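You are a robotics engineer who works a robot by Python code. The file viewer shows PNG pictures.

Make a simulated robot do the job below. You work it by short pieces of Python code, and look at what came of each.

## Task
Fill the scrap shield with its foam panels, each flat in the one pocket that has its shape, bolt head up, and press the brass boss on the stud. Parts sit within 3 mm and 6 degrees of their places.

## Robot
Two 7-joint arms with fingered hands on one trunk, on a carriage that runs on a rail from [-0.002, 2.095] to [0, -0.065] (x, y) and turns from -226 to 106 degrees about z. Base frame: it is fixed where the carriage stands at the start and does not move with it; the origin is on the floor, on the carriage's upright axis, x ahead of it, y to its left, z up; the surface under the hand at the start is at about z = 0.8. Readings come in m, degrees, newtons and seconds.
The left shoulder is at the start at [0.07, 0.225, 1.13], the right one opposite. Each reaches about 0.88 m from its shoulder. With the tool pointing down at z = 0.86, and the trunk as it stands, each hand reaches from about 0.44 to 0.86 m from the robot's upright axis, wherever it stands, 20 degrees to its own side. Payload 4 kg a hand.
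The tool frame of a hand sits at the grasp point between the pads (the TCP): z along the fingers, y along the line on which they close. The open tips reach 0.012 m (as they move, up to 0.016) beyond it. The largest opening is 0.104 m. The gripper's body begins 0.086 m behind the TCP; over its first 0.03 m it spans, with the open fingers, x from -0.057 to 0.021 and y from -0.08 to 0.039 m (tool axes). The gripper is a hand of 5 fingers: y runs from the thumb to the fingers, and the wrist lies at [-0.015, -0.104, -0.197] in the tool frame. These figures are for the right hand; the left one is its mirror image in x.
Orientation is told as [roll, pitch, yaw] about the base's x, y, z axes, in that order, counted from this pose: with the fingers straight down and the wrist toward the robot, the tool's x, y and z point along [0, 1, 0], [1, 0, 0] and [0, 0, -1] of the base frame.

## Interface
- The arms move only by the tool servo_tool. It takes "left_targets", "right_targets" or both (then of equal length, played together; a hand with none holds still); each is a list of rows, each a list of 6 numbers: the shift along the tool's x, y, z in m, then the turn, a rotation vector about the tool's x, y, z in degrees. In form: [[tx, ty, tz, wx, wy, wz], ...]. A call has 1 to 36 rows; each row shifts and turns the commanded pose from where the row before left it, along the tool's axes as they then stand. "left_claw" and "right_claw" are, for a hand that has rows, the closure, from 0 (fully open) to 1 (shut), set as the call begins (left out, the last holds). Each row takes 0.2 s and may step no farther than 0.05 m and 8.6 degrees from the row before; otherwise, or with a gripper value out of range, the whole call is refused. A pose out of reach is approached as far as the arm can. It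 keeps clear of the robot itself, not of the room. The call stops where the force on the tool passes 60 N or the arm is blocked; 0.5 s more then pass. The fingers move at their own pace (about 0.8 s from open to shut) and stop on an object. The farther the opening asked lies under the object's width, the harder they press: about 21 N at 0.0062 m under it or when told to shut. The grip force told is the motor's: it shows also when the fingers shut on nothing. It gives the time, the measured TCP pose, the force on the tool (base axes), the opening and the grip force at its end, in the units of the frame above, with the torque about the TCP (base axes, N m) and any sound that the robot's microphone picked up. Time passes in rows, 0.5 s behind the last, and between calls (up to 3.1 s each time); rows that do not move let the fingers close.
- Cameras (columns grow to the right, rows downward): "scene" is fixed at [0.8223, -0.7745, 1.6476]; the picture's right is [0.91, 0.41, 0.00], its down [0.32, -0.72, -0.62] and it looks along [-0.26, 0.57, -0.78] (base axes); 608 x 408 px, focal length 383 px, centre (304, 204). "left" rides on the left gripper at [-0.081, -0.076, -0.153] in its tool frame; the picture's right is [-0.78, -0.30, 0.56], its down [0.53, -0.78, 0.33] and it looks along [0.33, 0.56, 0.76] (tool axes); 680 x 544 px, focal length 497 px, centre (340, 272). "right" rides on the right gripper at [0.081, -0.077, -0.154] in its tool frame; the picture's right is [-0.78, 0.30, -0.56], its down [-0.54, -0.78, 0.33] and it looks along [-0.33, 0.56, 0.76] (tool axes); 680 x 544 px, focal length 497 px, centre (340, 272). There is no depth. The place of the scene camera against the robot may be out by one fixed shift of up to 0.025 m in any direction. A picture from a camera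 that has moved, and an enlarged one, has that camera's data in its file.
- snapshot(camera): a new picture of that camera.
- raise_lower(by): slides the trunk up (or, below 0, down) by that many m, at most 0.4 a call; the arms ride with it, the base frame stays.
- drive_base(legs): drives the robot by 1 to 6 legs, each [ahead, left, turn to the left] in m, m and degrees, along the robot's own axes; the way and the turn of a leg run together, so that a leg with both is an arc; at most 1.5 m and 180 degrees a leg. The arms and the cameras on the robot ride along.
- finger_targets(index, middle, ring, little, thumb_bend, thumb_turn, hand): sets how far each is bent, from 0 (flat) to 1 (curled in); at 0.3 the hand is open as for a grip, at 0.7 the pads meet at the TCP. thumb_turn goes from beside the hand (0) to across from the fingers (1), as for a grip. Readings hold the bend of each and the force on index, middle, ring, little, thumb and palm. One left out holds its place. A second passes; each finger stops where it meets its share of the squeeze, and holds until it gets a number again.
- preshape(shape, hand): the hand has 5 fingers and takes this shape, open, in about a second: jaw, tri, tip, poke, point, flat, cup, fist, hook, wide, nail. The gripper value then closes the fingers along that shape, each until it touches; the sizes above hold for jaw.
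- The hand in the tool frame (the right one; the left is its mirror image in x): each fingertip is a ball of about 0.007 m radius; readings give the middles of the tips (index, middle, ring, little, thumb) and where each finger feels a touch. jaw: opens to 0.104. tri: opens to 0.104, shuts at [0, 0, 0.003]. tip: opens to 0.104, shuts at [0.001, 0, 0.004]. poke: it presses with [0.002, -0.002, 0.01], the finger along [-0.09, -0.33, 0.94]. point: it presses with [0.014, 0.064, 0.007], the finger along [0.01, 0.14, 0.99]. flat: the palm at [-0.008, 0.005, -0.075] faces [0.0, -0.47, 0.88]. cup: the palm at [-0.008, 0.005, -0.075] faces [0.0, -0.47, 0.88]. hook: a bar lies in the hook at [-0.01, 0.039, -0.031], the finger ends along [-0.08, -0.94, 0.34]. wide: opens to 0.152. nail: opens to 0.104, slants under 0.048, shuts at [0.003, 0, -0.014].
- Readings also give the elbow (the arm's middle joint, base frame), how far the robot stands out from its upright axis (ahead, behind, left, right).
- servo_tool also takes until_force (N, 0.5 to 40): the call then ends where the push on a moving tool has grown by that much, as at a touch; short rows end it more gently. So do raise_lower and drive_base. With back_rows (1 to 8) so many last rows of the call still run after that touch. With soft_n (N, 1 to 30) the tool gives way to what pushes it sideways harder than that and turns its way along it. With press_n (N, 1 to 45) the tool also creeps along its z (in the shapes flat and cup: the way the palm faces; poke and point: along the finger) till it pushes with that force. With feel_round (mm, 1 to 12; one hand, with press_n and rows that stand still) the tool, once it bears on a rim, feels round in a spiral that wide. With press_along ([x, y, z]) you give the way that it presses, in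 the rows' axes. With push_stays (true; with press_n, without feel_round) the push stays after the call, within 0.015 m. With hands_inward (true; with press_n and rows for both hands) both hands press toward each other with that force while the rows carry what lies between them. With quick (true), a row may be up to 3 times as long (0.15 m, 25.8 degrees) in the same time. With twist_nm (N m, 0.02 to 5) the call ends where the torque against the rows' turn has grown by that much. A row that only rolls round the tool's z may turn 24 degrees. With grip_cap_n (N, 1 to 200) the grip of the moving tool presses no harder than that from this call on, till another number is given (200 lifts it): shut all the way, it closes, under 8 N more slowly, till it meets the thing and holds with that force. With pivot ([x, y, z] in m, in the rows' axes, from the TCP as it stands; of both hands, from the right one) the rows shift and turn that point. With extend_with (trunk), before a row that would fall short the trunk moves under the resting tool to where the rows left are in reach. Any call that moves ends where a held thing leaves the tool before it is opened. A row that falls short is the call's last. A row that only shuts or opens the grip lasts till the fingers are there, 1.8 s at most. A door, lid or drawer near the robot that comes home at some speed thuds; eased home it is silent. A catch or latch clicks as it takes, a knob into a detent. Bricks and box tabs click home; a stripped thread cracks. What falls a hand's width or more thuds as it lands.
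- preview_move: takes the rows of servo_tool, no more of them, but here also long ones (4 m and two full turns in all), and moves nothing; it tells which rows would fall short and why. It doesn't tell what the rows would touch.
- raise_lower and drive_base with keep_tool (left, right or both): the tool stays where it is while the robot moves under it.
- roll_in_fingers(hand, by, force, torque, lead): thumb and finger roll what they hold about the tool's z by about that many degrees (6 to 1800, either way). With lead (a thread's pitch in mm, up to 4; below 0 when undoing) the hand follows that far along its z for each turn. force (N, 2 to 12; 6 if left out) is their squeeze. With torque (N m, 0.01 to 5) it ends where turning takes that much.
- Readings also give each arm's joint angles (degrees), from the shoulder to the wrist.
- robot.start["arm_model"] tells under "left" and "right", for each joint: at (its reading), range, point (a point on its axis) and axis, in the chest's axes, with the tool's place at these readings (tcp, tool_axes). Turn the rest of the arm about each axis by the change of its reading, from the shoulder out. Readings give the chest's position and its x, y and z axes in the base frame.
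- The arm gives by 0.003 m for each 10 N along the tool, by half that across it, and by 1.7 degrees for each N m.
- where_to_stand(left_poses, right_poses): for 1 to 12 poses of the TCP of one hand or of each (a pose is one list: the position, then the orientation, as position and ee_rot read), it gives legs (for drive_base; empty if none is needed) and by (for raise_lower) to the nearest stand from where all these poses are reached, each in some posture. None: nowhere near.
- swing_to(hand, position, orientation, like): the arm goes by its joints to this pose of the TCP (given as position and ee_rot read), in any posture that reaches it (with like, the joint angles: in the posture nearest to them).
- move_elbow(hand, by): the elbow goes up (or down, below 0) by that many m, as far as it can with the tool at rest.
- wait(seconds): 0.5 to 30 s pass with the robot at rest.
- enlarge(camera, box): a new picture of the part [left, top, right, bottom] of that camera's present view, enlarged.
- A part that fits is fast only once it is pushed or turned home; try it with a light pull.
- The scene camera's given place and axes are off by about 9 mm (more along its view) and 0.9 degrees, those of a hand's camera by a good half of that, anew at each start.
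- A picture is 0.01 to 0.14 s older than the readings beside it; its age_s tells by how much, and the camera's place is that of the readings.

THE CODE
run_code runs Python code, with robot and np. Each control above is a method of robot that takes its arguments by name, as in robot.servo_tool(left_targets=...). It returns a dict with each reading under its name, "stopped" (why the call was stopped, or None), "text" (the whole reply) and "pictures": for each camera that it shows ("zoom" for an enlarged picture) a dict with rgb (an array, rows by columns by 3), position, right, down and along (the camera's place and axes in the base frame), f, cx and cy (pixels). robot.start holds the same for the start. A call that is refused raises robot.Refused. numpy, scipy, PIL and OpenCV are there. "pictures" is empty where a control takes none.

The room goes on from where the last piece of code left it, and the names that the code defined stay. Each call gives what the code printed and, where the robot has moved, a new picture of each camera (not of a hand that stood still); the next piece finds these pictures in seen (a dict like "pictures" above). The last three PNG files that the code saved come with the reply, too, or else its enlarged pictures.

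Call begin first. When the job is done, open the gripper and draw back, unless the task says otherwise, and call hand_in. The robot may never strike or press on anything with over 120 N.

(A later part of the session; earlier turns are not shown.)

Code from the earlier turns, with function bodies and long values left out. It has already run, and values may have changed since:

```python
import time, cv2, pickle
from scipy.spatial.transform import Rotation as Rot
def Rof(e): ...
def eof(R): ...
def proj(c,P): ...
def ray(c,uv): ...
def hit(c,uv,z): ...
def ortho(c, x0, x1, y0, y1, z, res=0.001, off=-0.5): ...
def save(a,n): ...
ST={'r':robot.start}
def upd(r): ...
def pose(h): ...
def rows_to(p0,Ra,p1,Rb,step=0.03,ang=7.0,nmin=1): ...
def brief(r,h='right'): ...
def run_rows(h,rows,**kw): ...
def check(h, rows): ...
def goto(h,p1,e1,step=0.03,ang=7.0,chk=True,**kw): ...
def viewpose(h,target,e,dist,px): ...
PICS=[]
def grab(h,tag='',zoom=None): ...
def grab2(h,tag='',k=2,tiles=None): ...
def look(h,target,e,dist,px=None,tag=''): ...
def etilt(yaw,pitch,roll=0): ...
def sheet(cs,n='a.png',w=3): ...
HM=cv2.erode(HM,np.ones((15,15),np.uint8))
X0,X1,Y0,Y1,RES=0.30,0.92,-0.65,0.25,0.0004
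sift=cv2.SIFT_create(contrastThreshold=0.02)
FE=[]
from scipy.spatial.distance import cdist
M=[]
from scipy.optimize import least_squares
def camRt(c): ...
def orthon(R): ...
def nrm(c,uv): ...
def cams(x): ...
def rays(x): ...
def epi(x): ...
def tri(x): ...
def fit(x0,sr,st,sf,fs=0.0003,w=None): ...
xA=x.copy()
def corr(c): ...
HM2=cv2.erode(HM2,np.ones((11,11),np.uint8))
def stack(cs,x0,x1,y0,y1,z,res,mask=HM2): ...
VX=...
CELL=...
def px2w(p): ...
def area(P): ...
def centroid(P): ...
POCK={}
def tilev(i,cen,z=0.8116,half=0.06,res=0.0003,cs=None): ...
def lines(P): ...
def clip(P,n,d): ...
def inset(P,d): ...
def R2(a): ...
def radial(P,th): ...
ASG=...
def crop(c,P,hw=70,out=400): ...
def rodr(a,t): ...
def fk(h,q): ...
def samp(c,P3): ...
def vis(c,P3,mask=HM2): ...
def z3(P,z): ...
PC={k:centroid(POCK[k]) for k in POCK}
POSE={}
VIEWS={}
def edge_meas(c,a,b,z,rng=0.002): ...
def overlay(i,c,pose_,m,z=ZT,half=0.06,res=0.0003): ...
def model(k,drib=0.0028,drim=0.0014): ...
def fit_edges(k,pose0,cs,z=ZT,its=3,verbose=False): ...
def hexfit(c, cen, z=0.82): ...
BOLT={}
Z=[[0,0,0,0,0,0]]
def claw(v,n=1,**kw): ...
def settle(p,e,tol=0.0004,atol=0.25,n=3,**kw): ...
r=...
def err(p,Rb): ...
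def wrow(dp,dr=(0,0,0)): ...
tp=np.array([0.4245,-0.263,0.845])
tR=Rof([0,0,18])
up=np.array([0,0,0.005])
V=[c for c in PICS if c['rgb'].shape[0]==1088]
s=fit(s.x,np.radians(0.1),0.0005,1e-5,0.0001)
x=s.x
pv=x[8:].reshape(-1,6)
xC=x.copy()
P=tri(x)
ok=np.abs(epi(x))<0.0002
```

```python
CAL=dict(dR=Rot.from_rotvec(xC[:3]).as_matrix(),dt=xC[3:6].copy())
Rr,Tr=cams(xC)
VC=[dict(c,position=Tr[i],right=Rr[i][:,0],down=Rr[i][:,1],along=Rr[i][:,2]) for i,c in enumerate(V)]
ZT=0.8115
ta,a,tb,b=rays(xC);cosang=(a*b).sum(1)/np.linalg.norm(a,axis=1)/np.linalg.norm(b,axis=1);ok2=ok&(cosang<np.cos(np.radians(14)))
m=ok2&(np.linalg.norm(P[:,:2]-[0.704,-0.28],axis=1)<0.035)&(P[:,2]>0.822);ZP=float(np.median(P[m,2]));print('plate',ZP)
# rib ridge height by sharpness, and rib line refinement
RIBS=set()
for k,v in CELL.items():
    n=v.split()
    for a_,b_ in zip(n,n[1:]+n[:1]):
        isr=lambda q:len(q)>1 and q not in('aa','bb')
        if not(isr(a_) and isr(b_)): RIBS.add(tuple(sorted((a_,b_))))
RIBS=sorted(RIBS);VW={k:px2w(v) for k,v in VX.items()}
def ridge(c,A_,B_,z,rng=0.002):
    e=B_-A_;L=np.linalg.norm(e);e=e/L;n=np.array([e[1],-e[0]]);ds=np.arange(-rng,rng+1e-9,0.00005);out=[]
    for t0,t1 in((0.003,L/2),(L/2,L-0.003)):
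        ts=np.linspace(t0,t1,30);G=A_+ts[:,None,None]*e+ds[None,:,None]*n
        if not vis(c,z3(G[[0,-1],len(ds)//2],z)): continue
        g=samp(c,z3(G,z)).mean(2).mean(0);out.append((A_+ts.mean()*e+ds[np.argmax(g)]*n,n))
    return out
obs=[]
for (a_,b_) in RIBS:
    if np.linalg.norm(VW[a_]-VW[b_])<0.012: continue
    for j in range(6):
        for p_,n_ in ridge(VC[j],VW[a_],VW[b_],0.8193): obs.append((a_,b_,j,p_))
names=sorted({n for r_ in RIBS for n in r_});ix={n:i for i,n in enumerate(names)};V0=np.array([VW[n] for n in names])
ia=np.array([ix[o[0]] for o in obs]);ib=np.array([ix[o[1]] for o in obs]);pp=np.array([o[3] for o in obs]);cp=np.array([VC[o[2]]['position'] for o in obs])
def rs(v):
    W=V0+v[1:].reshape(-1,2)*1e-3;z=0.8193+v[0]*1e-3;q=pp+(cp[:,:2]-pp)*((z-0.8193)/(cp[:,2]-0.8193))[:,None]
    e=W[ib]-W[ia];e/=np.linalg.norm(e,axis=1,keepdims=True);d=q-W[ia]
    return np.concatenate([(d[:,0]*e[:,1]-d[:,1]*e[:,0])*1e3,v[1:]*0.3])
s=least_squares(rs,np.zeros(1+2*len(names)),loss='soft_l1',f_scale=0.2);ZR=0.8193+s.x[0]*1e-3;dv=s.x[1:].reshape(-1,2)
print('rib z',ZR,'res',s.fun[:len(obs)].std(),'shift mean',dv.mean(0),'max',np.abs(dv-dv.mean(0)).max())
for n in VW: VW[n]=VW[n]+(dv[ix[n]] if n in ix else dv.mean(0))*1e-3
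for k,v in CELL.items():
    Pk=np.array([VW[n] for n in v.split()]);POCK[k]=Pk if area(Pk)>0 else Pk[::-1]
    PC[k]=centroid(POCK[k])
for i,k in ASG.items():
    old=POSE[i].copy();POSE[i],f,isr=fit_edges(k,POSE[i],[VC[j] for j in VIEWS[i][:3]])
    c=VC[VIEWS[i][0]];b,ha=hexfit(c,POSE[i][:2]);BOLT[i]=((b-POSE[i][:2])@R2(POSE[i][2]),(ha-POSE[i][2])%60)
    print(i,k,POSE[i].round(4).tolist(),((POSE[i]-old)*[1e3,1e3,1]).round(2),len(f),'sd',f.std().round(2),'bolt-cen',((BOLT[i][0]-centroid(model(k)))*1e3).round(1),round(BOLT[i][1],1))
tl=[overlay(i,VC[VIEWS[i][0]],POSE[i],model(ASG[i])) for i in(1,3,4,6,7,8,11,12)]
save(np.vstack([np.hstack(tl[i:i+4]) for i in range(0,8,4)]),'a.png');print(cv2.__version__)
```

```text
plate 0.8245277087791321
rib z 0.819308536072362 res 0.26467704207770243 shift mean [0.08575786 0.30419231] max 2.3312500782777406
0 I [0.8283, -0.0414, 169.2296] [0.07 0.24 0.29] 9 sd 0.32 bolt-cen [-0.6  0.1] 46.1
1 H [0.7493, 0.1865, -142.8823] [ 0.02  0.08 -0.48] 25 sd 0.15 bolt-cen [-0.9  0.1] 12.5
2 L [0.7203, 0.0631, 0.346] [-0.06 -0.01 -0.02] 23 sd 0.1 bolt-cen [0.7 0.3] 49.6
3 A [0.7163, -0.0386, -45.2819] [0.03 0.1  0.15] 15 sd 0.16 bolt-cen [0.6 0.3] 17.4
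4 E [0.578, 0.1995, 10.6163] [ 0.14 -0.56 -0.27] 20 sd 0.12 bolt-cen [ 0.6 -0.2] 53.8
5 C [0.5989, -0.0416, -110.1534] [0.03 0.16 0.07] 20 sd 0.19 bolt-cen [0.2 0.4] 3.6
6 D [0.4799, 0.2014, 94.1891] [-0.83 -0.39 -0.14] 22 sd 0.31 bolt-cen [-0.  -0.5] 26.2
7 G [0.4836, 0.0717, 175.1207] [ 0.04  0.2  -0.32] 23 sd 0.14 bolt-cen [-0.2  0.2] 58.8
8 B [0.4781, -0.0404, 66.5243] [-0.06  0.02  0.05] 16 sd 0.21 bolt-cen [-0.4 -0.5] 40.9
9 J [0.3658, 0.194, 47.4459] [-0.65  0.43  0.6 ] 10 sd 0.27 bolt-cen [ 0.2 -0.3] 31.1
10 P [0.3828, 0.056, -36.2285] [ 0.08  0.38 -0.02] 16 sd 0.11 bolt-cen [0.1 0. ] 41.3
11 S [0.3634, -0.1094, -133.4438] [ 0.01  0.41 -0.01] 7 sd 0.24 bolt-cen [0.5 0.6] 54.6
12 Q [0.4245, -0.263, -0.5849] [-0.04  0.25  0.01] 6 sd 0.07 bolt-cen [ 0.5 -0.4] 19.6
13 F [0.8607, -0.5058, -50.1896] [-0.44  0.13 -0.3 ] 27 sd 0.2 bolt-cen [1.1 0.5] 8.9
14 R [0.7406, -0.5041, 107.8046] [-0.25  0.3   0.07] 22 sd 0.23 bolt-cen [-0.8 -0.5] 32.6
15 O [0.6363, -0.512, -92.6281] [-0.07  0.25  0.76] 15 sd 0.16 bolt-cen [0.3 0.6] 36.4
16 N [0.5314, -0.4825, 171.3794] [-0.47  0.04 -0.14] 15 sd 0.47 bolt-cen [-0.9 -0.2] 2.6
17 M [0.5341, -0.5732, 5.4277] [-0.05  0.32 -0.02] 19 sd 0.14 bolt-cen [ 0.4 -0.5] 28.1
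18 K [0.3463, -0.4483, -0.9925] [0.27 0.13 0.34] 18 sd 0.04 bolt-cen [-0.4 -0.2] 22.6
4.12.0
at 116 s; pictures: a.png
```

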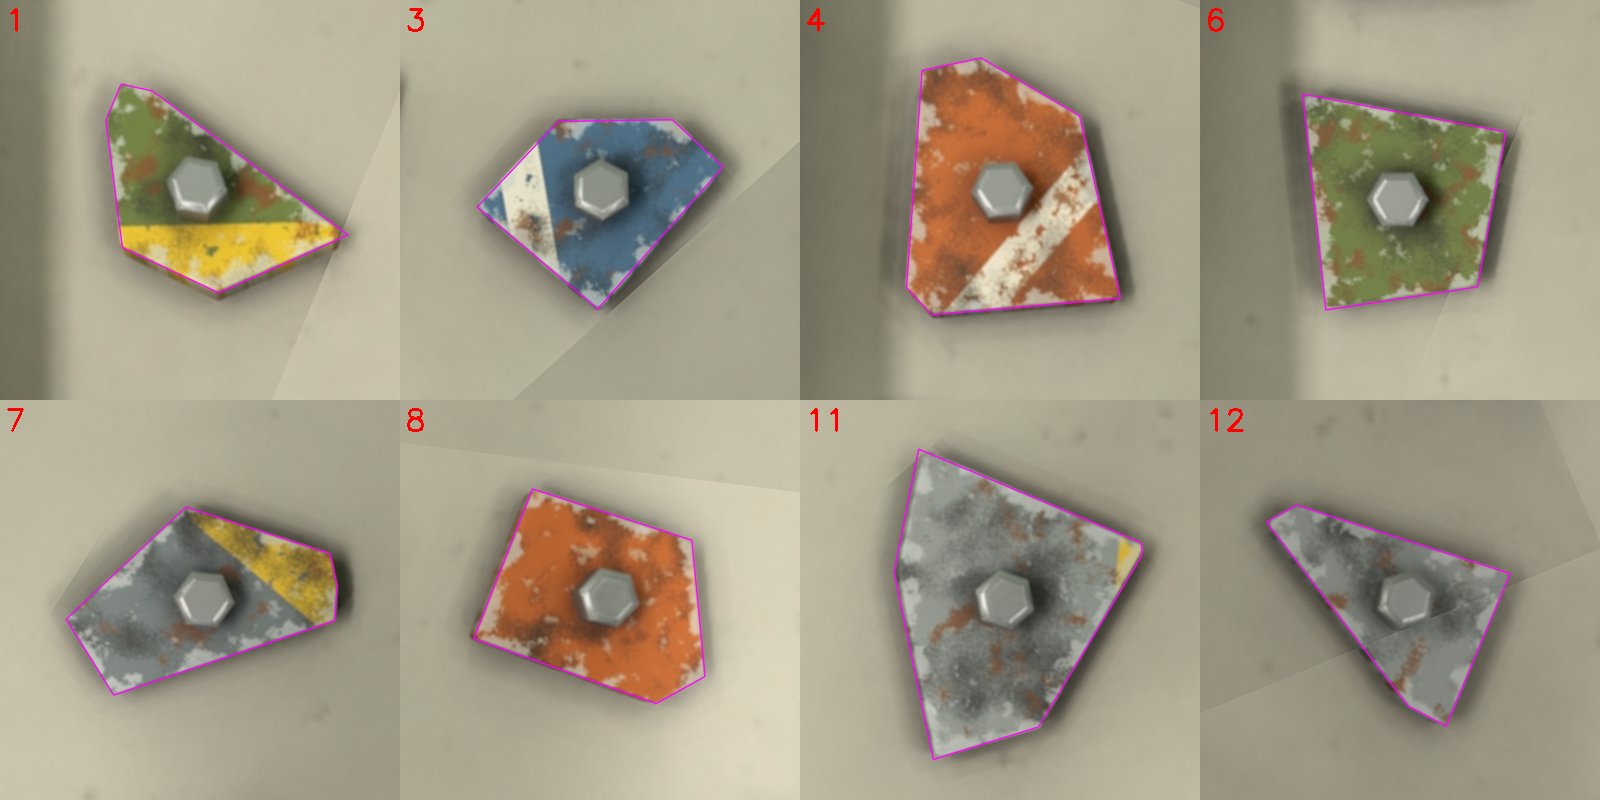

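```python
VW={k:px2w(v) for k,v in VX.items()}
plate=set('j k m n q p'.split())
keep=np.array([not(o[0] in plate and o[1] in plate) for o in obs])
obs=[o for o,kp in zip(obs,keep) if kp];ia,ib,pp,cp=ia[keep],ib[keep],pp[keep],cp[keep]
def rs(v):
    W=V0+v[3:].reshape(-1,2)*1e-3+v[1:3]*1e-3;z=0.8193+v[0]*1e-3;q=pp+(cp[:,:2]-pp)*((z-0.8193)/(cp[:,2]-0.8193))[:,None]
    e=W[ib]-W[ia];e/=np.linalg.norm(e,axis=1,keepdims=True);d=q-W[ia]
    return np.concatenate([(d[:,0]*e[:,1]-d[:,1]*e[:,0])*1e3,v[3:]*0.5])
s=least_squares(rs,np.zeros(3+2*len(names)),loss='soft_l1',f_scale=0.2);ZR=0.8193+s.x[0]*1e-3;dv=s.x[3:].reshape(-1,2);dm=s.x[1:3]
print('rib z',ZR,'res',s.fun[:len(obs)].std(),'shift mean',dm,'max',np.abs(dv).max())
for n in VW: VW[n]=VW[n]+((dv[ix[n]] if n in ix else 0)+dm)*1e-3
for k,v in CELL.items():
    Pk=np.array([VW[n] for n in v.split()]);POCK[k]=Pk if area(Pk)>0 else Pk[::-1]
    PC[k]=centroid(POCK[k])
for i,k in ASG.items():
    POSE[i],f,isr=fit_edges(k,POSE[i],[VC[j] for j in VIEWS[i][:3]])
    c=VC[VIEWS[i][0]];b,ha=hexfit(c,POSE[i][:2]);BOLT[i]=((b-POSE[i][:2])@R2(POSE[i][2]),(ha-POSE[i][2])%60)
    print(i,k,POSE[i].round(4).tolist(),len(f),'sd',f.std().round(2),'bolt-cen',((BOLT[i][0]-centroid(model(k)))*1e3).round(1),round(BOLT[i][1],1))

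TRES=0.00025
def T4(R,t): T=np.eye(4);T[:3,:3]=R;T[:3,3]=t;return T
def Tp(p,z): return T4(Rot.from_euler('z',p[2],degrees=True).as_matrix(),[p[0],p[1],z])
def tf(T,P): return P@T[:3,:3].T+T[:3,3]
def grid(half):
    n=int(round(half/TRES));g=np.arange(-n,n+1)*TRES;X,Y=np.meshgrid(g,g,indexing='ij');return np.stack([X,Y,0*X],-1),n
def feat(im):
    L=np.log(im.astype(np.float32)+12)
    L=cv2.GaussianBlur(L,(0,0),1.0)
    return L-cv2.GaussianBlur(L,(0,0),14)*0
def warpT(c,T,G,mask=None):
    P=tf(T,G);uv=(proj(c,P)-0.5).astype(np.float32)
    im=cv2.remap(c['rgb'],uv[...,0],uv[...,1],cv2.INTER_CUBIC)
    mk=c.get('mask') if mask is None else mask
    if mk is None: mk=np.full(c['rgb'].shape[:2],255,np.uint8)
    m=cv2.remap(mk,uv[...,0],uv[...,1],cv2.INTER_NEAREST)>0
    m&=((P-c['position'])@c['along'])>0.02
    return im,m
def polymask(poly,n):
    m=np.zeros((2*n+1,2*n+1),np.uint8);cv2.fillPoly(m,[np.round((poly[:,::-1]/TRES+n)*16).astype(np.int32)],255,shift=4);return m>0
def mktemp(c,T,poly,hole=0.0105,half=0.062,pr=16,stepp=16,holez=0.010):
    G,n=grid(half);im,m=warpT(c,T,G,HM2 if c['rgb'].shape[0]==1088 and c.get('mask') is None else None)
    m&=polymask(inset(poly,0.0007),n)
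    cl=tf(np.linalg.inv(T),c['position'][None])[0];cen=centroid(poly)
    for zz in np.linspace(0,holez,4):
        q=cen+(cen-cl[:2])*zz/(cl[2]-zz);m&=np.linalg.norm(G[...,:2]-q,axis=2)>hole
    F=feat(im);cs=[]
    g=F.mean(2);gx=cv2.Sobel(g,cv2.CV_32F,1,0)/8;gy=cv2.Sobel(g,cv2.CV_32F,0,1)/8
    for a in range(pr+25,2*n-pr-25,stepp):
        for b in range(pr+25,2*n-pr-25,stepp):
            sl=np.s_[a-pr:a+pr+1,b-pr:b+pr+1];mm=m[sl]
            if mm.mean()<0.55: continue
            A=np.stack([gx[sl][mm],gy[sl][mm]],1);ev=np.linalg.eigvalsh(A.T@A/len(A))
            if ev[0]>0.006**2 and ev[0]>0.12*ev[1]: cs.append((a,b))
    return dict(im=im,F=F,m=m,G=G,n=n,cs=cs,pr=pr,poly=poly)
def match(c,T,tp,sr=12,thr=0.75):
    im,m=warpT(c,T,tp['G']);F=feat(im);pr=tp['pr'];n=tp['n'];out=[]
    for a,b in tp['cs']:
        if not m[a-pr:a+pr+1,b-pr:b+pr+1].all(): continue
        sl=np.s_[a-pr:a+pr+1,b-pr:b+pr+1];mm=tp['m'][sl]
        s=min(sr,a-pr,b-pr,2*n-a-pr,2*n-b-pr)
        r=cv2.matchTemplate(F[a-pr-s:a+pr+s+1,b-pr-s:b+pr+s+1]-4,tp['F'][sl]-4,cv2.TM_CCOEFF_NORMED,mask=np.repeat(mm[...,None],3,2).astype(np.float32))
        r=np.nan_to_num(r,nan=0,posinf=0,neginf=0);u,v=np.unravel_index(np.argmax(r),r.shape)
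        if r[u,v]<thr or r[u,v]>1.01 or u in(0,2*s) or v in(0,2*s): continue
        du=(r[u-1,v]-r[u+1,v])/(2*(r[u-1,v]+r[u+1,v]-2*r[u,v]));dv=(r[u,v-1]-r[u,v+1])/(2*(r[u,v-1]+r[u,v+1]-2*r[u,v]))
        out.append((a-n,b-n,a-n+u-s+du,b-n+v-s+dv,r[u,v]))
    if not out: return np.zeros((0,3)),np.zeros((0,2))
    o=np.array(out);return z3(o[:,:2]*TRES,0),proj(c,tf(T,z3(o[:,2:4]*TRES,0)))
def dT(v): return T4(Rot.from_rotvec(np.radians(v[3:])).as_matrix(),np.array(v[:3])*1e-3)
def track(c,T0,tp,sig=(30,30,30,30,30,30),srs=(24,8,5),thr=0.75):
    v=np.zeros(6);sig=np.array(sig,float);T=T0;info=(0,9)
    for sr in srs:
        L,uv=match(c,T,tp,sr,thr)
        if len(L)<4: return T,(len(L),9)
        sc=np.linalg.norm(T[:3,3]-c['position'])/c['f']*1e3
        def rs(v): return np.concatenate([((proj(c,tf(T0@dT(v),L))-uv)*sc/0.15).ravel(),v/sig])
        if sr>10:
            s=least_squares(lambda v:np.concatenate([rs(v)[:-6]/6,v/np.minimum(sig,[30,30,2,3,3,30])]),v,loss='cauchy');v=s.x
        s=least_squares(rs,v,loss='cauchy');v=s.x;T=T0@dT(v)
        e=np.linalg.norm(s.fun[:-6].reshape(-1,2),axis=1)*0.15;info=(int((e<0.4).sum()),round(float(np.median(e)),2))
    return T,info
TP={i:mktemp(VC[VIEWS[i][0]],Tp(POSE[i],ZT),model(ASG[i])) for i in range(19)}
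print({i:len(TP[i]['cs']) for i in TP})
def p3(T): return np.array([T[0,3],T[1,3],np.degrees(np.arctan2(T[1,0],T[0,0]))])
def desc(T): return 'xyz %s tilt %s yaw %.2f'%(T[:3,3].round(4),np.degrees([T[0,2],T[1,2]]).round(1),p3(T)[2])
pinchpoly=np.array([[322,335],[345,280],[385,232],[450,185],[470,172],[520,168],[680,255],[680,544],[530,544],[515,445],[410,472],[370,465],[330,440],[298,412],[298,380],[325,370],[368,380],[385,335],[375,318],[350,348]])
PM=np.full((544,680),255,np.uint8);cv2.fillPoly(PM,[pinchpoly],0)
PM2=cv2.resize(PM,(1360,1088),interpolation=cv2.INTER_NEAREST)
def snap():
    c=corr(dict(robot.snapshot(camera='right')['pictures']['right']));c['mask']=PM;c['tcp']=pose('right');return c
def snap2():
    c=corr(grab2('right'));PICS.pop();c['mask']=PM2;return c
t0=time.time();c=snap();T,info=track(c,Tp(POSE[12],ZT),TP[12]);print(desc(T),info,time.time()-t0)
c=snap2();T,info=track(c,Tp(POSE[12],ZT),TP[12]);print(desc(T),info,time.time()-t0)
```

```text
rib z 0.8193056497309968 res 0.06388593770950164 shift mean [0.19651223 0.38161162] max 0.6521389294317002
0 I [0.8281, -0.0416, 168.6509] 9 sd 0.05 bolt-cen [-0.8 -0.2] 46.7
1 H [0.7493, 0.1864, -142.8649] 25 sd 0.15 bolt-cen [-1.   0.1] 12.4
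2 L [0.7203, 0.0631, 0.3635] 23 sd 0.09 bolt-cen [0.6 0.2] 49.7
3 A [0.7163, -0.0385, -45.3645] 15 sd 0.15 bolt-cen [0.6 0.3] 17.8
4 E [0.578, 0.1996, 10.6466] 20 sd 0.15 bolt-cen [ 0.5 -0.3] 53.9
5 C [0.5989, -0.0416, -110.2621] 22 sd 0.16 bolt-cen [0.2 0.3] 3.5
6 D [0.4798, 0.2014, 94.2817] 22 sd 0.31 bolt-cen [ 0.  -0.5] 25.8
7 G [0.4836, 0.0717, 175.2076] 23 sd 0.13 bolt-cen [-0.2  0.2] 58.8
8 B [0.4782, -0.0403, 66.5307] 16 sd 0.22 bolt-cen [-0.5 -0.5] 40.5
9 J [0.366, 0.1941, 47.206] 10 sd 0.11 bolt-cen [ 0.1 -0.2] 31.6
10 P [0.3828, 0.056, -36.3003] 16 sd 0.11 bolt-cen [0.1 0. ] 41.4
11 S [0.3635, -0.1096, -133.3964] 7 sd 0.22 bolt-cen [0.4 0.4] 54.6
12 Q [0.4245, -0.2629, -0.4937] 6 sd 0.07 bolt-cen [ 0.  -0.6] 18.4
13 F [0.8608, -0.5057, -50.1585] 27 sd 0.17 bolt-cen [1.1 0.4] 8.8
14 R [0.7406, -0.5041, 107.9017] 22 sd 0.23 bolt-cen [-0.8 -0.5] 32.6
15 O [0.6364, -0.512, -92.6596] 15 sd 0.18 bolt-cen [0.3 0.5] 36.4
16 N [0.5315, -0.4825, 171.1921] 17 sd 0.45 bolt-cen [-0.9 -0.1] 2.9
17 M [0.534, -0.5732, 5.4083] 19 sd 0.18 bolt-cen [ 0.4 -0.5] 27.3
18 K [0.3463, -0.4483, -1.0329] 18 sd 0.08 bolt-cen [-0.4 -0.2] 22.7
{0: 172, 1: 101, 2: 211, 3: 95, 4: 179, 5: 156, 6: 146, 7: 130, 8: 139, 9: 169, 10: 101, 11: 222, 12: 99, 13: 103, 14: 224, 15: 113, 16: 125, 17: 179, 18: 243}
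xyz [ 0.4258 -0.2634  0.8116] tilt [-0.4  0. ] yaw -0.33 (77, 0.08) 6.389473915100098
xyz [ 0.4256 -0.2633  0.812 ] tilt [-0.4  0.2] yaw -0.41 (77, 0.07) 13.55403733253479
at 116 s; pictures: 258_zoom.png, 259_zoom.png, 260_zoom.png
```

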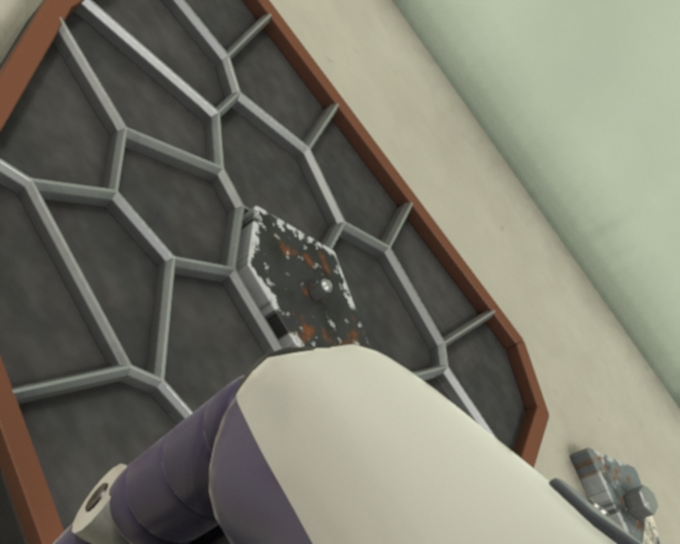

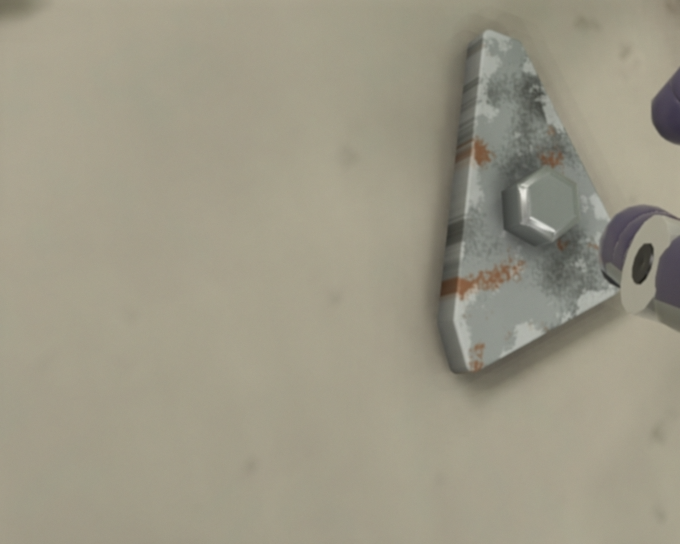

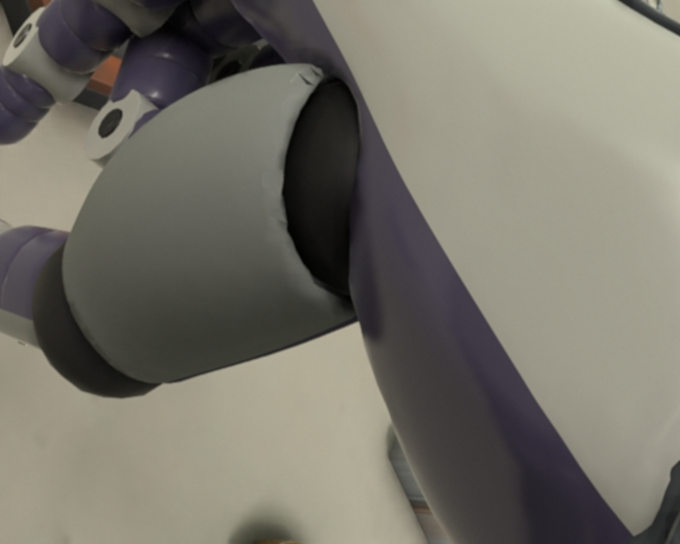

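```python
def Ttool():
    p,R=pose('right');return T4(R,p)
def blank(): save(np.zeros((4,4,3),np.uint8),'a.png')
def mv(dp,dr=(0,0,0),step=0.01,ang=4,tail=0,**kw):
    p0,Ra=pose('right');Rb=Rot.from_rotvec(np.radians(dr)).as_matrix()@Ra
    rows=rows_to(p0,Ra,p0+np.array(dp,float),Rb,step,ang)+Z*tail
    return run_rows('right',rows,**kw)
i=12
claw(0.78,2)
def boltw(i,T): return tf(T,z3(centroid(model(ASG[i]))[None],0))[0]
yaw=(BOLT[i][1]+POSE[i][2])%60;print(yaw)
b=boltw(i,T);goto('right',[b[0],b[1],0.841],[0,0,yaw],step=0.008)
for k in range(3):
    c=snap();T,info=track(c,Tp(POSE[i],ZT),TP[i],sig=(5,5,1,0.3,0.3,5),srs=(16,5));b=boltw(i,T)
    dp,dr=err([b[0],b[1],b[2]+0.029],Rof([0,0,yaw]));print(desc(T),info,(dp*1e3).round(1),dr.round(1))
    if np.linalg.norm(dp[:2])<0.0008: break
    mv(dp,dr,tail=1)
r=mv([0,0,-0.021],step=0.002,until_force=2);brief(r);print(r['right_finger forces'])
c=snap();T,info=track(c,Tp(POSE[i],ZT),TP[i],srs=(16,5));print(desc(T),info,np.linalg.inv(Ttool())@[*boltw(i,T),1])
save(robot.enlarge(camera='right',box=[220,280,420,440])['pictures']['zoom']['rgb'],'a.png')
```

```text
17.85759226440062
xyz [ 0.4254 -0.2631  0.8107] tilt [-0.2 -0.1] yaw -0.34 (57, 0.11) [-0.4 -1.1 -1.5] [ 0.1 -0.1 -0.1]
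xyz [ 0.4254 -0.2632  0.811 ] tilt [-0.2 -0. ] yaw -0.39 (52, 0.1) [ 1.6 -1.   0.2] [-0.4 -0.   0.4]
xyz [ 0.4259 -0.2634  0.8108] tilt [-0.1 -0. ] yaw -0.11 (53, 0.12) [0.7 1.2 0.8] [ 0.2  0.4 -0.1]
t 122.6 stop stopped in row 11 (right hand): the force on the tool changed by as much as was asked; the commanded pose now lies on the row's line, as far along as the tool got right [0.4284, -0.2614, 0.8246] [0.2, 0.4, 18.0] F [-0.1, 0.5, 0.2] open 0.0239 grip 0.0
[0.3, 0.0, 0.0, 0.0, 0.1, 0.0]
xyz [ 0.4234 -0.2621  0.8115] tilt [-0.1  0.1] yaw -0.32 (35, 0.14) [ 0.00135919 -0.00532757  0.01311023  1.        ]
at 123 s; pictures: scene, right, a.png
```

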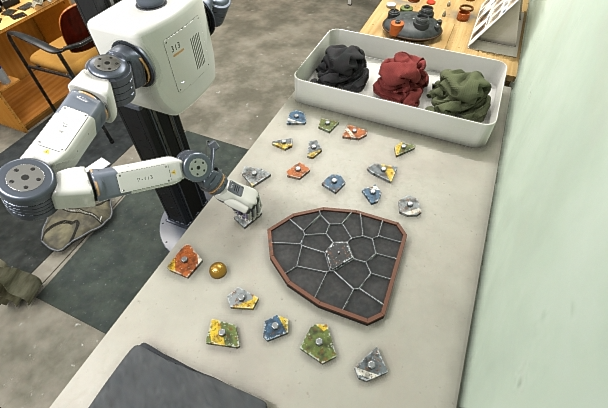

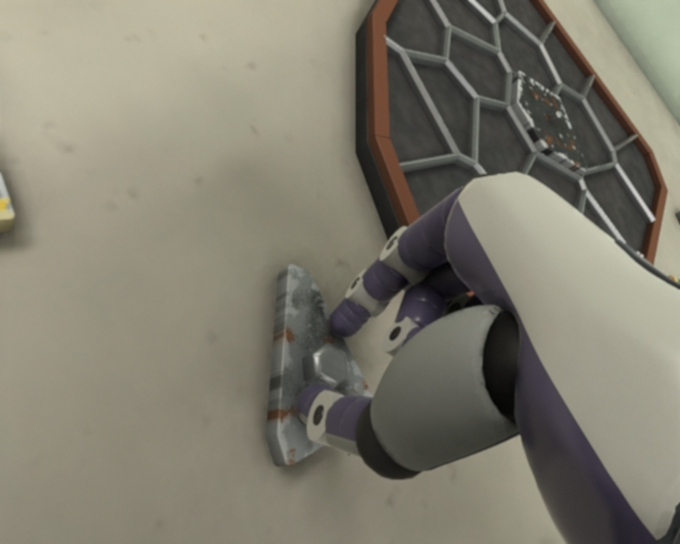

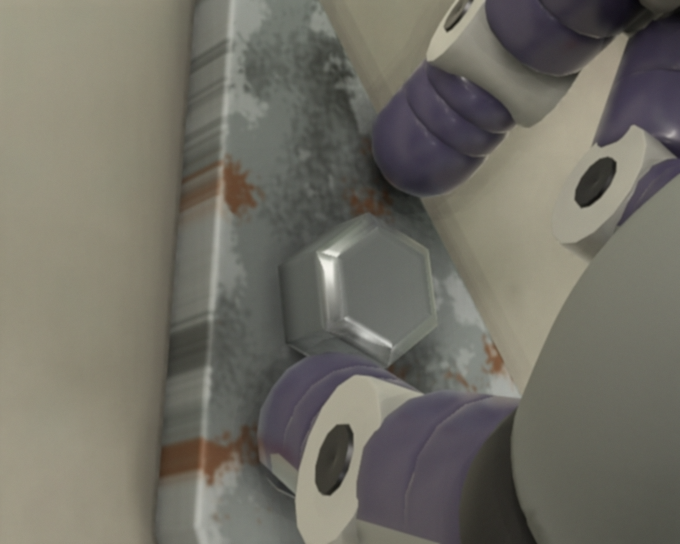

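```python
def tipsover(z):
    z=corr(dict(z));im=z['rgb'].copy();Tt=Ttool();ft=np.array(ST['r']['right_fingertips'])
    for f_,rad in((ft[0],0.0068),(ft[4],0.008)):
        Pw=tf(Tt,f_[None])[0];u=proj(z,Pw);d=(Pw-z['position'])@z['along'];cv2.circle(im,(int(u[0]),int(u[1])),int(rad/d*z['f']),(255,255,0),1);cv2.circle(im,(int(u[0]),int(u[1])),2,(255,0,0),-1)
    return im,z
def drawpoly(im,c,P3,col=(255,0,255)):
    cv2.polylines(im,[np.round((proj(c,P3)-0.5)*16).astype(np.int32)],True,col,1,cv2.LINE_AA,4)
def hexP(i,T,z):
    an=np.radians(BOLT[i][1]+30+60*np.arange(6));return tf(T,z3(np.stack([np.cos(an),np.sin(an)],1)*0.009+centroid(model(ASG[i])),z))
print(ST['r']['right_fingertips'],c['position'],corr(robot.snapshot(camera='right')['pictures']['right'])['position'],Ttool()[:3,:3].T@(c['position']-Ttool()[:3,3]))
im,z=tipsover(robot.enlarge(camera='right',box=[220,280,420,440])['pictures']['zoom'])
drawpoly(im,z,tf(T,z3(model('Q'),0)));drawpoly(im,z,hexP(12,T,0.0085),(0,255,0));drawpoly(im,z,hexP(12,T,0),(0,255,0))
r=mv([0,0,0.016],step=0.004,tail=2);brief(r)
c=snap();T,info=track(c,Tp(POSE[i],ZT),TP[i],srs=(16,5));print(desc(T),info,np.linalg.inv(Ttool())@[*boltw(i,T),1])
im2,z=tipsover(robot.enlarge(camera='right',box=[220,280,420,440])['pictures']['zoom'])
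drawpoly(im2,z,tf(T,z3(model('Q'),0)));drawpoly(im2,z,hexP(12,T,0.0085),(0,255,0));drawpoly(im2,z,hexP(12,T,0),(0,255,0))
save(np.hstack([im,im2]),'a.png')
```

```text
[[-0.0001, 0.0179, 0.0051], [-0.0096, -0.0038, -0.0467], [-0.0251, -0.0074, -0.0558], [-0.0377, -0.0074, -0.0616], [0.0002, -0.0199, 0.003]] [ 0.32433004 -0.2084743   0.98408512] [ 0.32433004 -0.2084743   0.98408512] [ 0.0830489  -0.08373287 -0.1586155 ]
t 124.1 stop None right [0.4267, -0.2611, 0.8394] [0.2, 0.4, 18.0] F [0.9, -0.5, 0.7] open 0.0237 grip 0.0
xyz [ 0.4255 -0.2628  0.8112] tilt [-0.7  0.1] yaw -0.22 (55, 0.11) [-0.00081577 -0.00196953  0.02825961  1.        ]
at 124 s; pictures: scene, right, a.png
```

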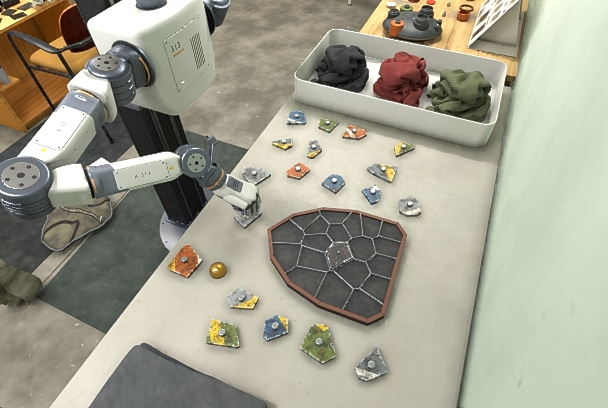

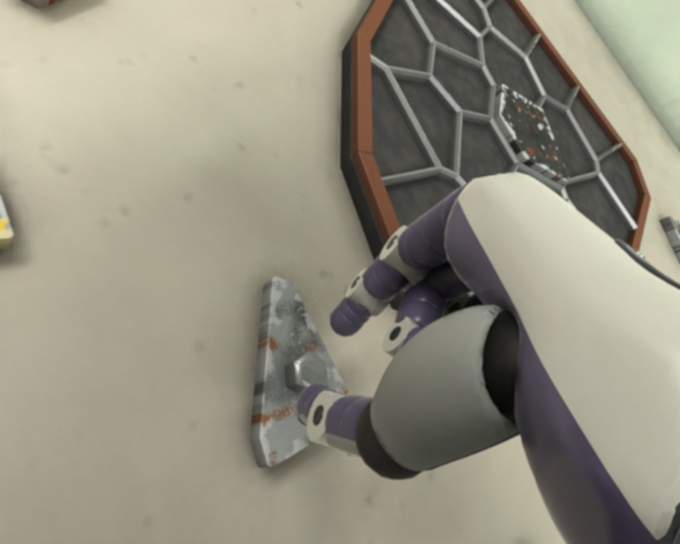

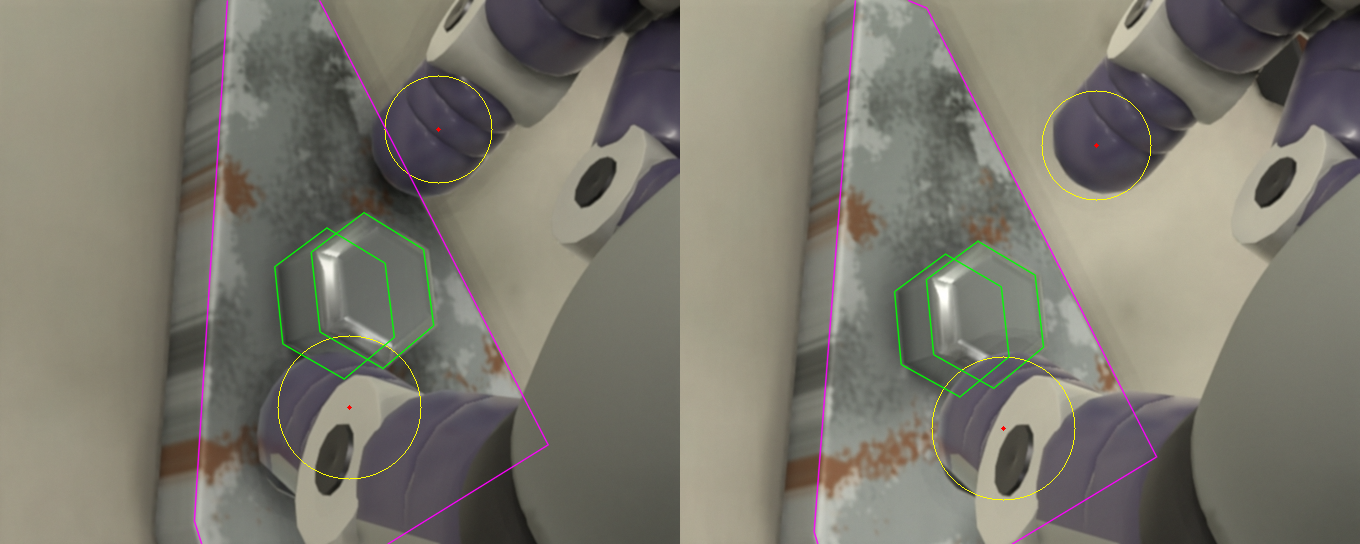

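```python
def Tc(c): return T4(np.stack([c['right'],c['down'],c['along']],1),c['position'])
def withT(c,T): return dict(c,position=T[:3,3].copy(),right=T[:3,0].copy(),down=T[:3,1].copy(),along=T[:3,2].copy())
Xs=[np.linalg.inv(T4(c['tcp'][1],c['tcp'][0]))@Tc(c) for c in VC]
Xs2=[np.linalg.inv(T4(c['tcp'][1],c['tcp'][0]))@Tc(corr(c)) for c in V]
for XX in(Xs2,Xs):
    tt=np.array([X[:3,3] for X in XX]);rm=Rot.from_matrix([X[:3,:3] for X in XX]);print(tt.mean(0),tt.std(0),np.degrees((rm.mean().inv()*rm).as_rotvec()).std(0))
XC=T4(rm.mean().as_matrix(),tt.mean(0));XCi=np.linalg.inv(XC)
Tw=Tp(POSE[12],ZT);Tg=T
def vtool(c,Tg):
    T,info=track(c,Tg,TP[12],sig=(5,5,5,0.3,0.3,5),srs=(16,5));return Tw@np.linalg.inv(T)@Tc(c)@XCi,T
mv([0,0,0.005],tail=1)
cum=np.zeros(3)
for d in([0,0,0],[1,0,0],[1,0,0],[-1,0,0],[-1,0,0],[0,1,0],[0,1,0],[0,-1,0],[0,-1,0],[0,0,2],[0,0,-2],[0,0,-2],[0,0,-2]):
    mv(np.array(d)*1e-3,tail=1);cum+=d;c=snap();Tv,Tg=vtool(c,Tg);o=np.array([424.5,-263,845])
    print(cum,'vis',(Tv[:3,3]*1e3-o).round(1),'read',(pose('right')[0]*1e3-o).round(1),'cam',((Tc(c)@XCi)[:3,3]*1e3-o).round(1),eof(Tv[:3,:3]).round(1),ST['r']['right_ee_rot'])
blank()
```

```text
[ 0.08216069 -0.0811643  -0.15999717] [0.00071565 0.00097612 0.00076702] [0.06160737 0.08774761 0.09321208]
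[ 0.08216129 -0.08116389 -0.15999788] [0.00065029 0.00079117 0.00060713] [0.0710309  0.07893238 0.09583973]
[0. 0. 0.] vis [ 2.5  1.8 -0.1] read [ 3.   1.9 -1.4] cam [ 4.4  2.2 -1. ] [ 0.6  0.9 17.7] [0.3, 0.4, 18.1]
[1. 0. 0.] vis [ 2.7  1.3 -0.4] read [ 3.4  0.6 -1.1] cam [ 3.8 -0.   0.1] [ 0.5  0.9 17.7] [0.3, 0.4, 18.1]
[2. 0. 0.] vis [ 3.8  1.3 -0.4] read [ 4.3  1.  -1. ] cam [ 3.1  1.1 -0.8] [ 0.5  0.9 17.7] [0.3, 0.4, 18.1]
[1. 0. 0.] vis [ 3.8  1.3 -0.3] read [ 4.3  1.  -1. ] cam [ 3.2  1.1 -0.8] [ 0.5  0.9 17.8] [0.3, 0.4, 18.1]
[0. 0. 0.] vis [ 2.9  0.8 -0.4] read [ 3.1 -0.3 -1. ] cam [ 1.2  0.9 -1.3] [ 0.5  0.9 17.7] [0.3, 0.4, 18.1]
[0. 1. 0.] vis [ 1.7  2.  -0.3] read [ 2.2  2.  -1.2] cam [ 1.7  2.6 -1. ] [ 0.4  0.8 17.7] [0.3, 0.4, 18.1]
[0. 2. 0.] vis [ 2.4  3.1 -0.3] read [ 3.   2.5 -1.2] cam [ 2.6  2.7 -2.3] [ 0.4  0.9 17.7] [0.4, 0.4, 18.1]
[0. 1. 0.] vis [ 2.7  2.5 -0.3] read [ 2.2  2.1 -1. ] cam [3.2 2.5 0.2] [ 0.5  0.8 17.8] [0.3, 0.4, 18.1]
[0. 0. 0.] vis [ 2.1  1.5 -0.1] read [ 2.4  3.1 -1.1] cam [2.8 2.4 0.5] [ 0.4  0.9 17.7] [0.3, 0.4, 18.1]
[0. 0. 2.] vis [2.  1.5 0.8] read [1.8 1.1 0.5] cam [ 2.   3.3 -0.2] [ 0.5  0.9 17.7] [0.4, 0.4, 18.1]
[0. 0. 0.] vis [ 2.4  0.5 -0.4] read [ 1.7  0.6 -1.6] cam [ 3.2  0.7 -1.2] [ 0.4  0.8 17.7] [0.3, 0.4, 18.1]
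[ 0.  0. -2.] vis [ 2.2  0.7 -2.1] read [ 3.3  0.8 -2.8] cam [ 3.5  1.1 -3.7] [ 0.5  0.9 17.7] [0.4, 0.4, 18.1]
[ 0.  0. -4.] vis [ 2.1  0.8 -4.1] read [ 2.1  2.1 -5.2] cam [ 1.7  0.  -4.2] [ 0.3  0.9 17.8] [0.4, 0.4, 18.1]
at 132 s; pictures: scene
```

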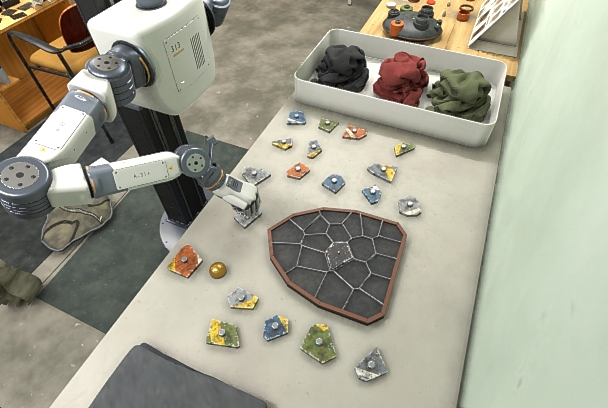

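```python
def rel_panel(i,Tguess_tool,sig=(6,6,6,3,3,6),srs=(20,6),c=None):
    c=snap() if c is None else c
    Tt=Tc(c)@XCi
    T,info=track(c,Tt@Tguess_tool,TP[i],sig=sig,srs=srs)
    return np.linalg.inv(Tt)@T,info,c
def bolt_l(i): return np.array([*centroid(model(ASG[i])),0,1])
def toolmove(D,step=0.004,ang=3,tail=1,**kw):
    # D: wanted tool pose in the present tool frame
    rows=rows_to(np.zeros(3),np.eye(3),D[:3,3],D[:3,:3],step,ang)+Z*tail
    return run_rows('right',rows,**kw)
def grasp_T(i,yawrel,h):
    # tool pose in panel frame
    b=bolt_l(i);return T4(Rof([0,0,yawrel]),[b[0],b[1],h])
yr=BOLT[12][1]
G=np.linalg.inv(Ttool())@Tp(POSE[12],ZT)
for k in range(3):
    G,info,c=rel_panel(12,G,sig=(6,6,6,0.4,0.4,6));D=G@grasp_T(12,yr,0.026);print(info,(D[:3,3]*1e3).round(1),np.degrees(Rot.from_matrix(D[:3,:3]).as_rotvec()).round(1))
    if np.linalg.norm(D[:2,3])<0.0007: break
    toolmove(D);G=np.linalg.inv(D)@G
r=upd(robot.servo_tool(right_targets=[[0,0,0.002,0,0,0]]*9,until_force=2));brief(r)
G,info,c=rel_panel(12,T4(np.eye(3),[0,0,-0.014])@G);print(info,(G@bolt_l(12)*1e3).round(1));G0=G
r=claw(1.0,1,grip_cap_n=8);brief(r);print(r['right_finger forces'],r['right_fingertips'][0],r['right_fingertips'][4])
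G,info,c=rel_panel(12,G);print(info,(G@bolt_l(12)*1e3).round(1),desc(Ttool()@G))
r=mv([0,0,0.03],step=0.006,tail=1);brief(r);print(r['right_finger forces'])
G,info,c=rel_panel(12,G);print(info,(G@bolt_l(12)*1e3).round(1),desc(Ttool()@G))
save(robot.enlarge(camera='right',box=[220,280,420,440])['pictures']['zoom']['rgb'],'a.png')
```

```text
(57, 0.1) [ 0.5 -2.6  3.3] [-0.7 -0.4 -0. ]
(49, 0.1) [-1.2 -0.8  0.3] [ 0.2  0.1 -0.2]
(50, 0.1) [ 0.3  0.3 -0.6] [ 0.2  0.  -0.2]
t 135.1 stop stopped in row 8 (right hand): the force on the tool changed by as much as was asked; the commanded pose now lies on the row's line, as far along as the tool got right [0.4238, -0.2631, 0.824] [-0.1, -0.8, 17.9] F [-0.1, 0.1, 0.0] open 0.024 grip 0.0
(33, 0.13) [   1.1   -0.3   11.2 1000. ]
t 136.0 stop None right [0.4239, -0.2633, 0.824] [-0.1, -0.8, 17.9] F [-0.4, -0.5, -0.6] open 0.0165 grip 8.5
[3.6, 0.1, 0.1, 0.0, 3.7, 0.0] [0.0006, 0.0154, 0.0042] [0.0, -0.014, 0.0035]
(32, 0.12) [   0.7    0.7   12.4 1000. ] xyz [ 0.4251 -0.2628  0.8116] tilt [-0.1  0.3] yaw -0.48
t 137.6 stop None right [0.4243, -0.2628, 0.8536] [-0.2, -0.1, 17.9] F [0.3, -0.5, 0.3] open 0.0165 grip 8.4
[6.3, 0.1, 0.0, 0.0, 6.3, 0.1]
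(32, 0.13) [   0.6   -0.    12.6 1000. ] xyz [ 0.4247 -0.2626  0.841 ] tilt [-0.1 -0.2] yaw -0.39
at 138 s; pictures: scene, right, a.png
```

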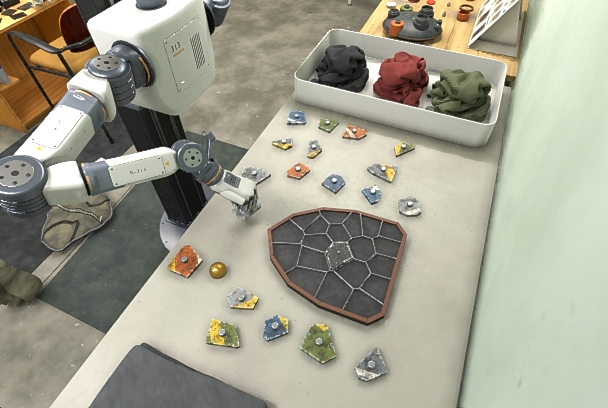

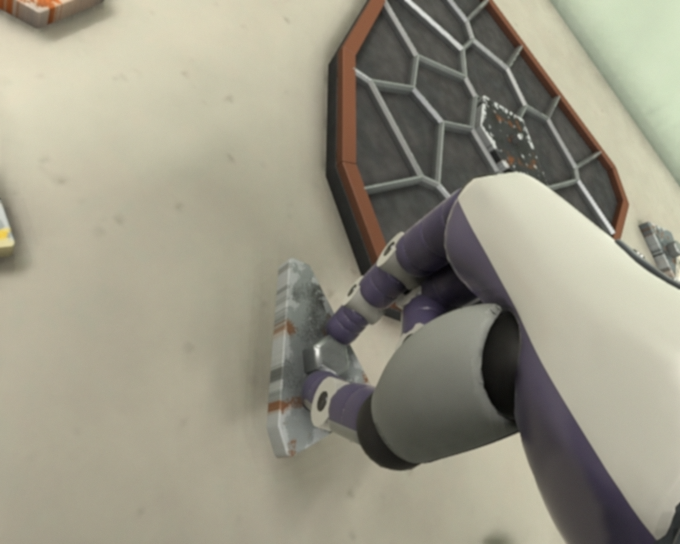

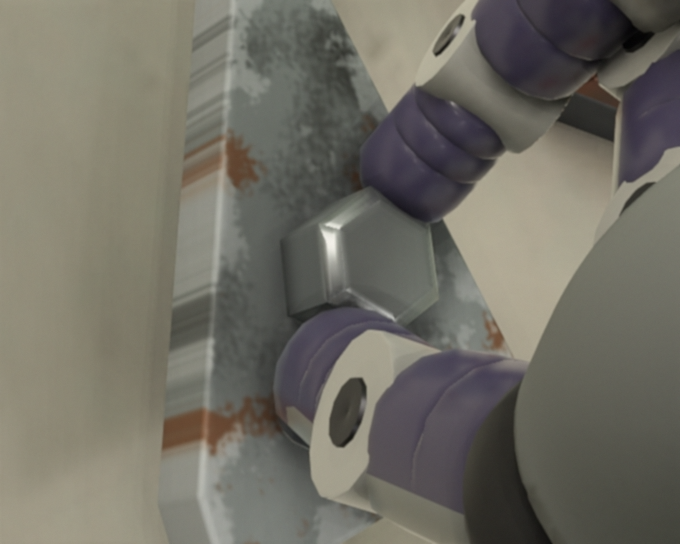

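```python
platepoly=np.array([VW[n] for n in 'j k m n q p'.split()]);platepoly=platepoly if area(platepoly)>0 else platepoly[::-1]
plc=centroid(platepoly)
TP['pl']=mktemp(VC[0],Tp([*plc,0],ZP),inset(platepoly-plc,0.003),hole=0.006)
WORLD={i:Tp(POSE[i],ZT) for i in range(19)};WORLD['pl']=Tp([*plc,0],ZP);PLACED=set()
def sub(tp,n=45):
    cs=tp['cs'];idx=np.unique(np.linspace(0,len(cs)-1,min(n,len(cs))).astype(int));return dict(tp,cs=[cs[j] for j in idx])
def localize(c,skip=(),maxd=0.42,maxn=6,sigp=1.0,sigr=0.1,srs=(14,),verbose=False):
    cand=[]
    for k,T in WORLD.items():
        if k in skip or T is None: continue
        Pk=tf(T,z3(np.vstack([TP[k]['poly']*0.7]),0));d=np.linalg.norm(T[:3,3]-c['position'])
        if d>maxd or ((Pk-c['position'])@c['along']).min()<0.05: continue
        uv=np.round(proj(c,Pk)).astype(int);H,W=c['mask'].shape
        okk=(uv[:,0]>=0)&(uv[:,0]<W)&(uv[:,1]>=0)&(uv[:,1]<H);nv=(c['mask'][uv[okk,1],uv[okk,0]]>0).sum()
        if nv>=2 and (c['position'][2]-T[2,3])/d>0.42: cand.append((d-(0.1 if k=='pl' else 0)-(0.05 if k in PLACED else 0),k))
    cand=[k for d,k in sorted(cand,key=lambda q:q[0])[:maxn]]
    T0=Tc(c);v=np.zeros(6);sig=np.array([sigp]*3+[sigr]*3);info={}
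    for sr in srs:
        cc=withT(c,T0@dT(v));Ls=[];Us=[];ks=[]
        for k in cand:
            L,uv=match(cc,WORLD[k],sub(TP[k]),sr,0.72)
            if len(L)>=5: Ls.append(tf(WORLD[k],L));Us.append(uv);ks+=[k]*len(L)
        if not Ls: return c,{}
        L=np.vstack(Ls);U=np.vstack(Us);ks=np.array(ks,object);sc=np.linalg.norm(L-c['position'],axis=1)[:,None]/c['f']*1e3
        wt=np.array([0.25*np.sqrt(max(1,(ks==k).sum()/8)) for k in ks])[:,None]
        def rs(v,s_=1): return np.concatenate([((proj(withT(c,T0@dT(v)),L)-U)*sc/wt/s_).ravel(),v/sig])
        def loss(z):
            r=np.vstack([np.log1p(z),1/(1+z),-1/(1+z)**2]);r[:,-6:]=np.vstack([z[-6:],np.ones(6),np.zeros(6)]);return r
        v=least_squares(rs,v,loss='soft_l1').x;s=least_squares(rs,v,loss=loss);v=s.x
    e=s.fun[:-6].reshape(-1,2)*wt
    info={k:(int((ks==k).sum()),round(float(np.linalg.norm(np.median(e[ks==k],0))),2)) for k in dict.fromkeys(ks)}
    info['d']=v.round(2).tolist()
    return withT(c,T0@dT(v)),info
def Tgoal(i,h=0.0): return Tp([*PC[ASG[i]],0],ZP+h)
def show(c,i,Tpanel=None,hw=110):
    k=ASG[i];u=proj(c,np.array([*PC[k],0.825]));s=c['f']/496.6
    box=[int(np.clip(u[0]/s-hw*1.25,0,680-2.5*hw)),int(np.clip(u[1]/s-hw,0,544-2*hw))];box+=[box[0]+int(2.5*hw),box[1]+2*hw]
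    z=withT(dict(robot.enlarge(camera='right',box=box)['pictures']['zoom']),Tc(c));im=z['rgb'].copy()
    drawpoly(im,z,z3(POCK[k],ZR),(0,255,255))
    if Tpanel is not None: drawpoly(im,z,tf(Tpanel,z3(model(k),0)))
    return im
WORLD[12]=None
mv([0,0,0.02])
Tt=Tgoal(12,0.02)@np.linalg.inv(G);print(Tt[:3,3],eof(Tt[:3,:3]))
goto('right',Tt[:3,3]+[0,0,0.015],Tt[:3,:3]);goto('right',Tt[:3,3]-[0,0,0.005],Tt[:3,:3],step=0.005)
t0=time.time();c,info=localize(snap());print(info,time.time()-t0)
G,inf,_=rel_panel(12,G,c=c,srs=(10,5));Tpn=Tc(c)@XCi@G;print(inf,(G@bolt_l(12)*1e3).round(1),desc(Tpn),PC['Q'])
save(show(c,12,Tpn),'a.png')
```

```text
[ 0.57742418 -0.20973961  0.8571095 ] [-0.3886532   0.11664772 18.29257523]
{5: (28, 0.01), 3: (14, 0.01), 'd': [0.27, 0.39, -0.86, 0.01, 0.03, 0.0]} 2.040334463119507
(33, 0.13) [   0.7   -0.1   12.3 1000. ] xyz [ 0.5771 -0.211   0.8409] tilt [-0.2  0.6] yaw -0.02 [ 0.57781896 -0.20963988]
at 141 s; pictures: scene, right, a.png
```

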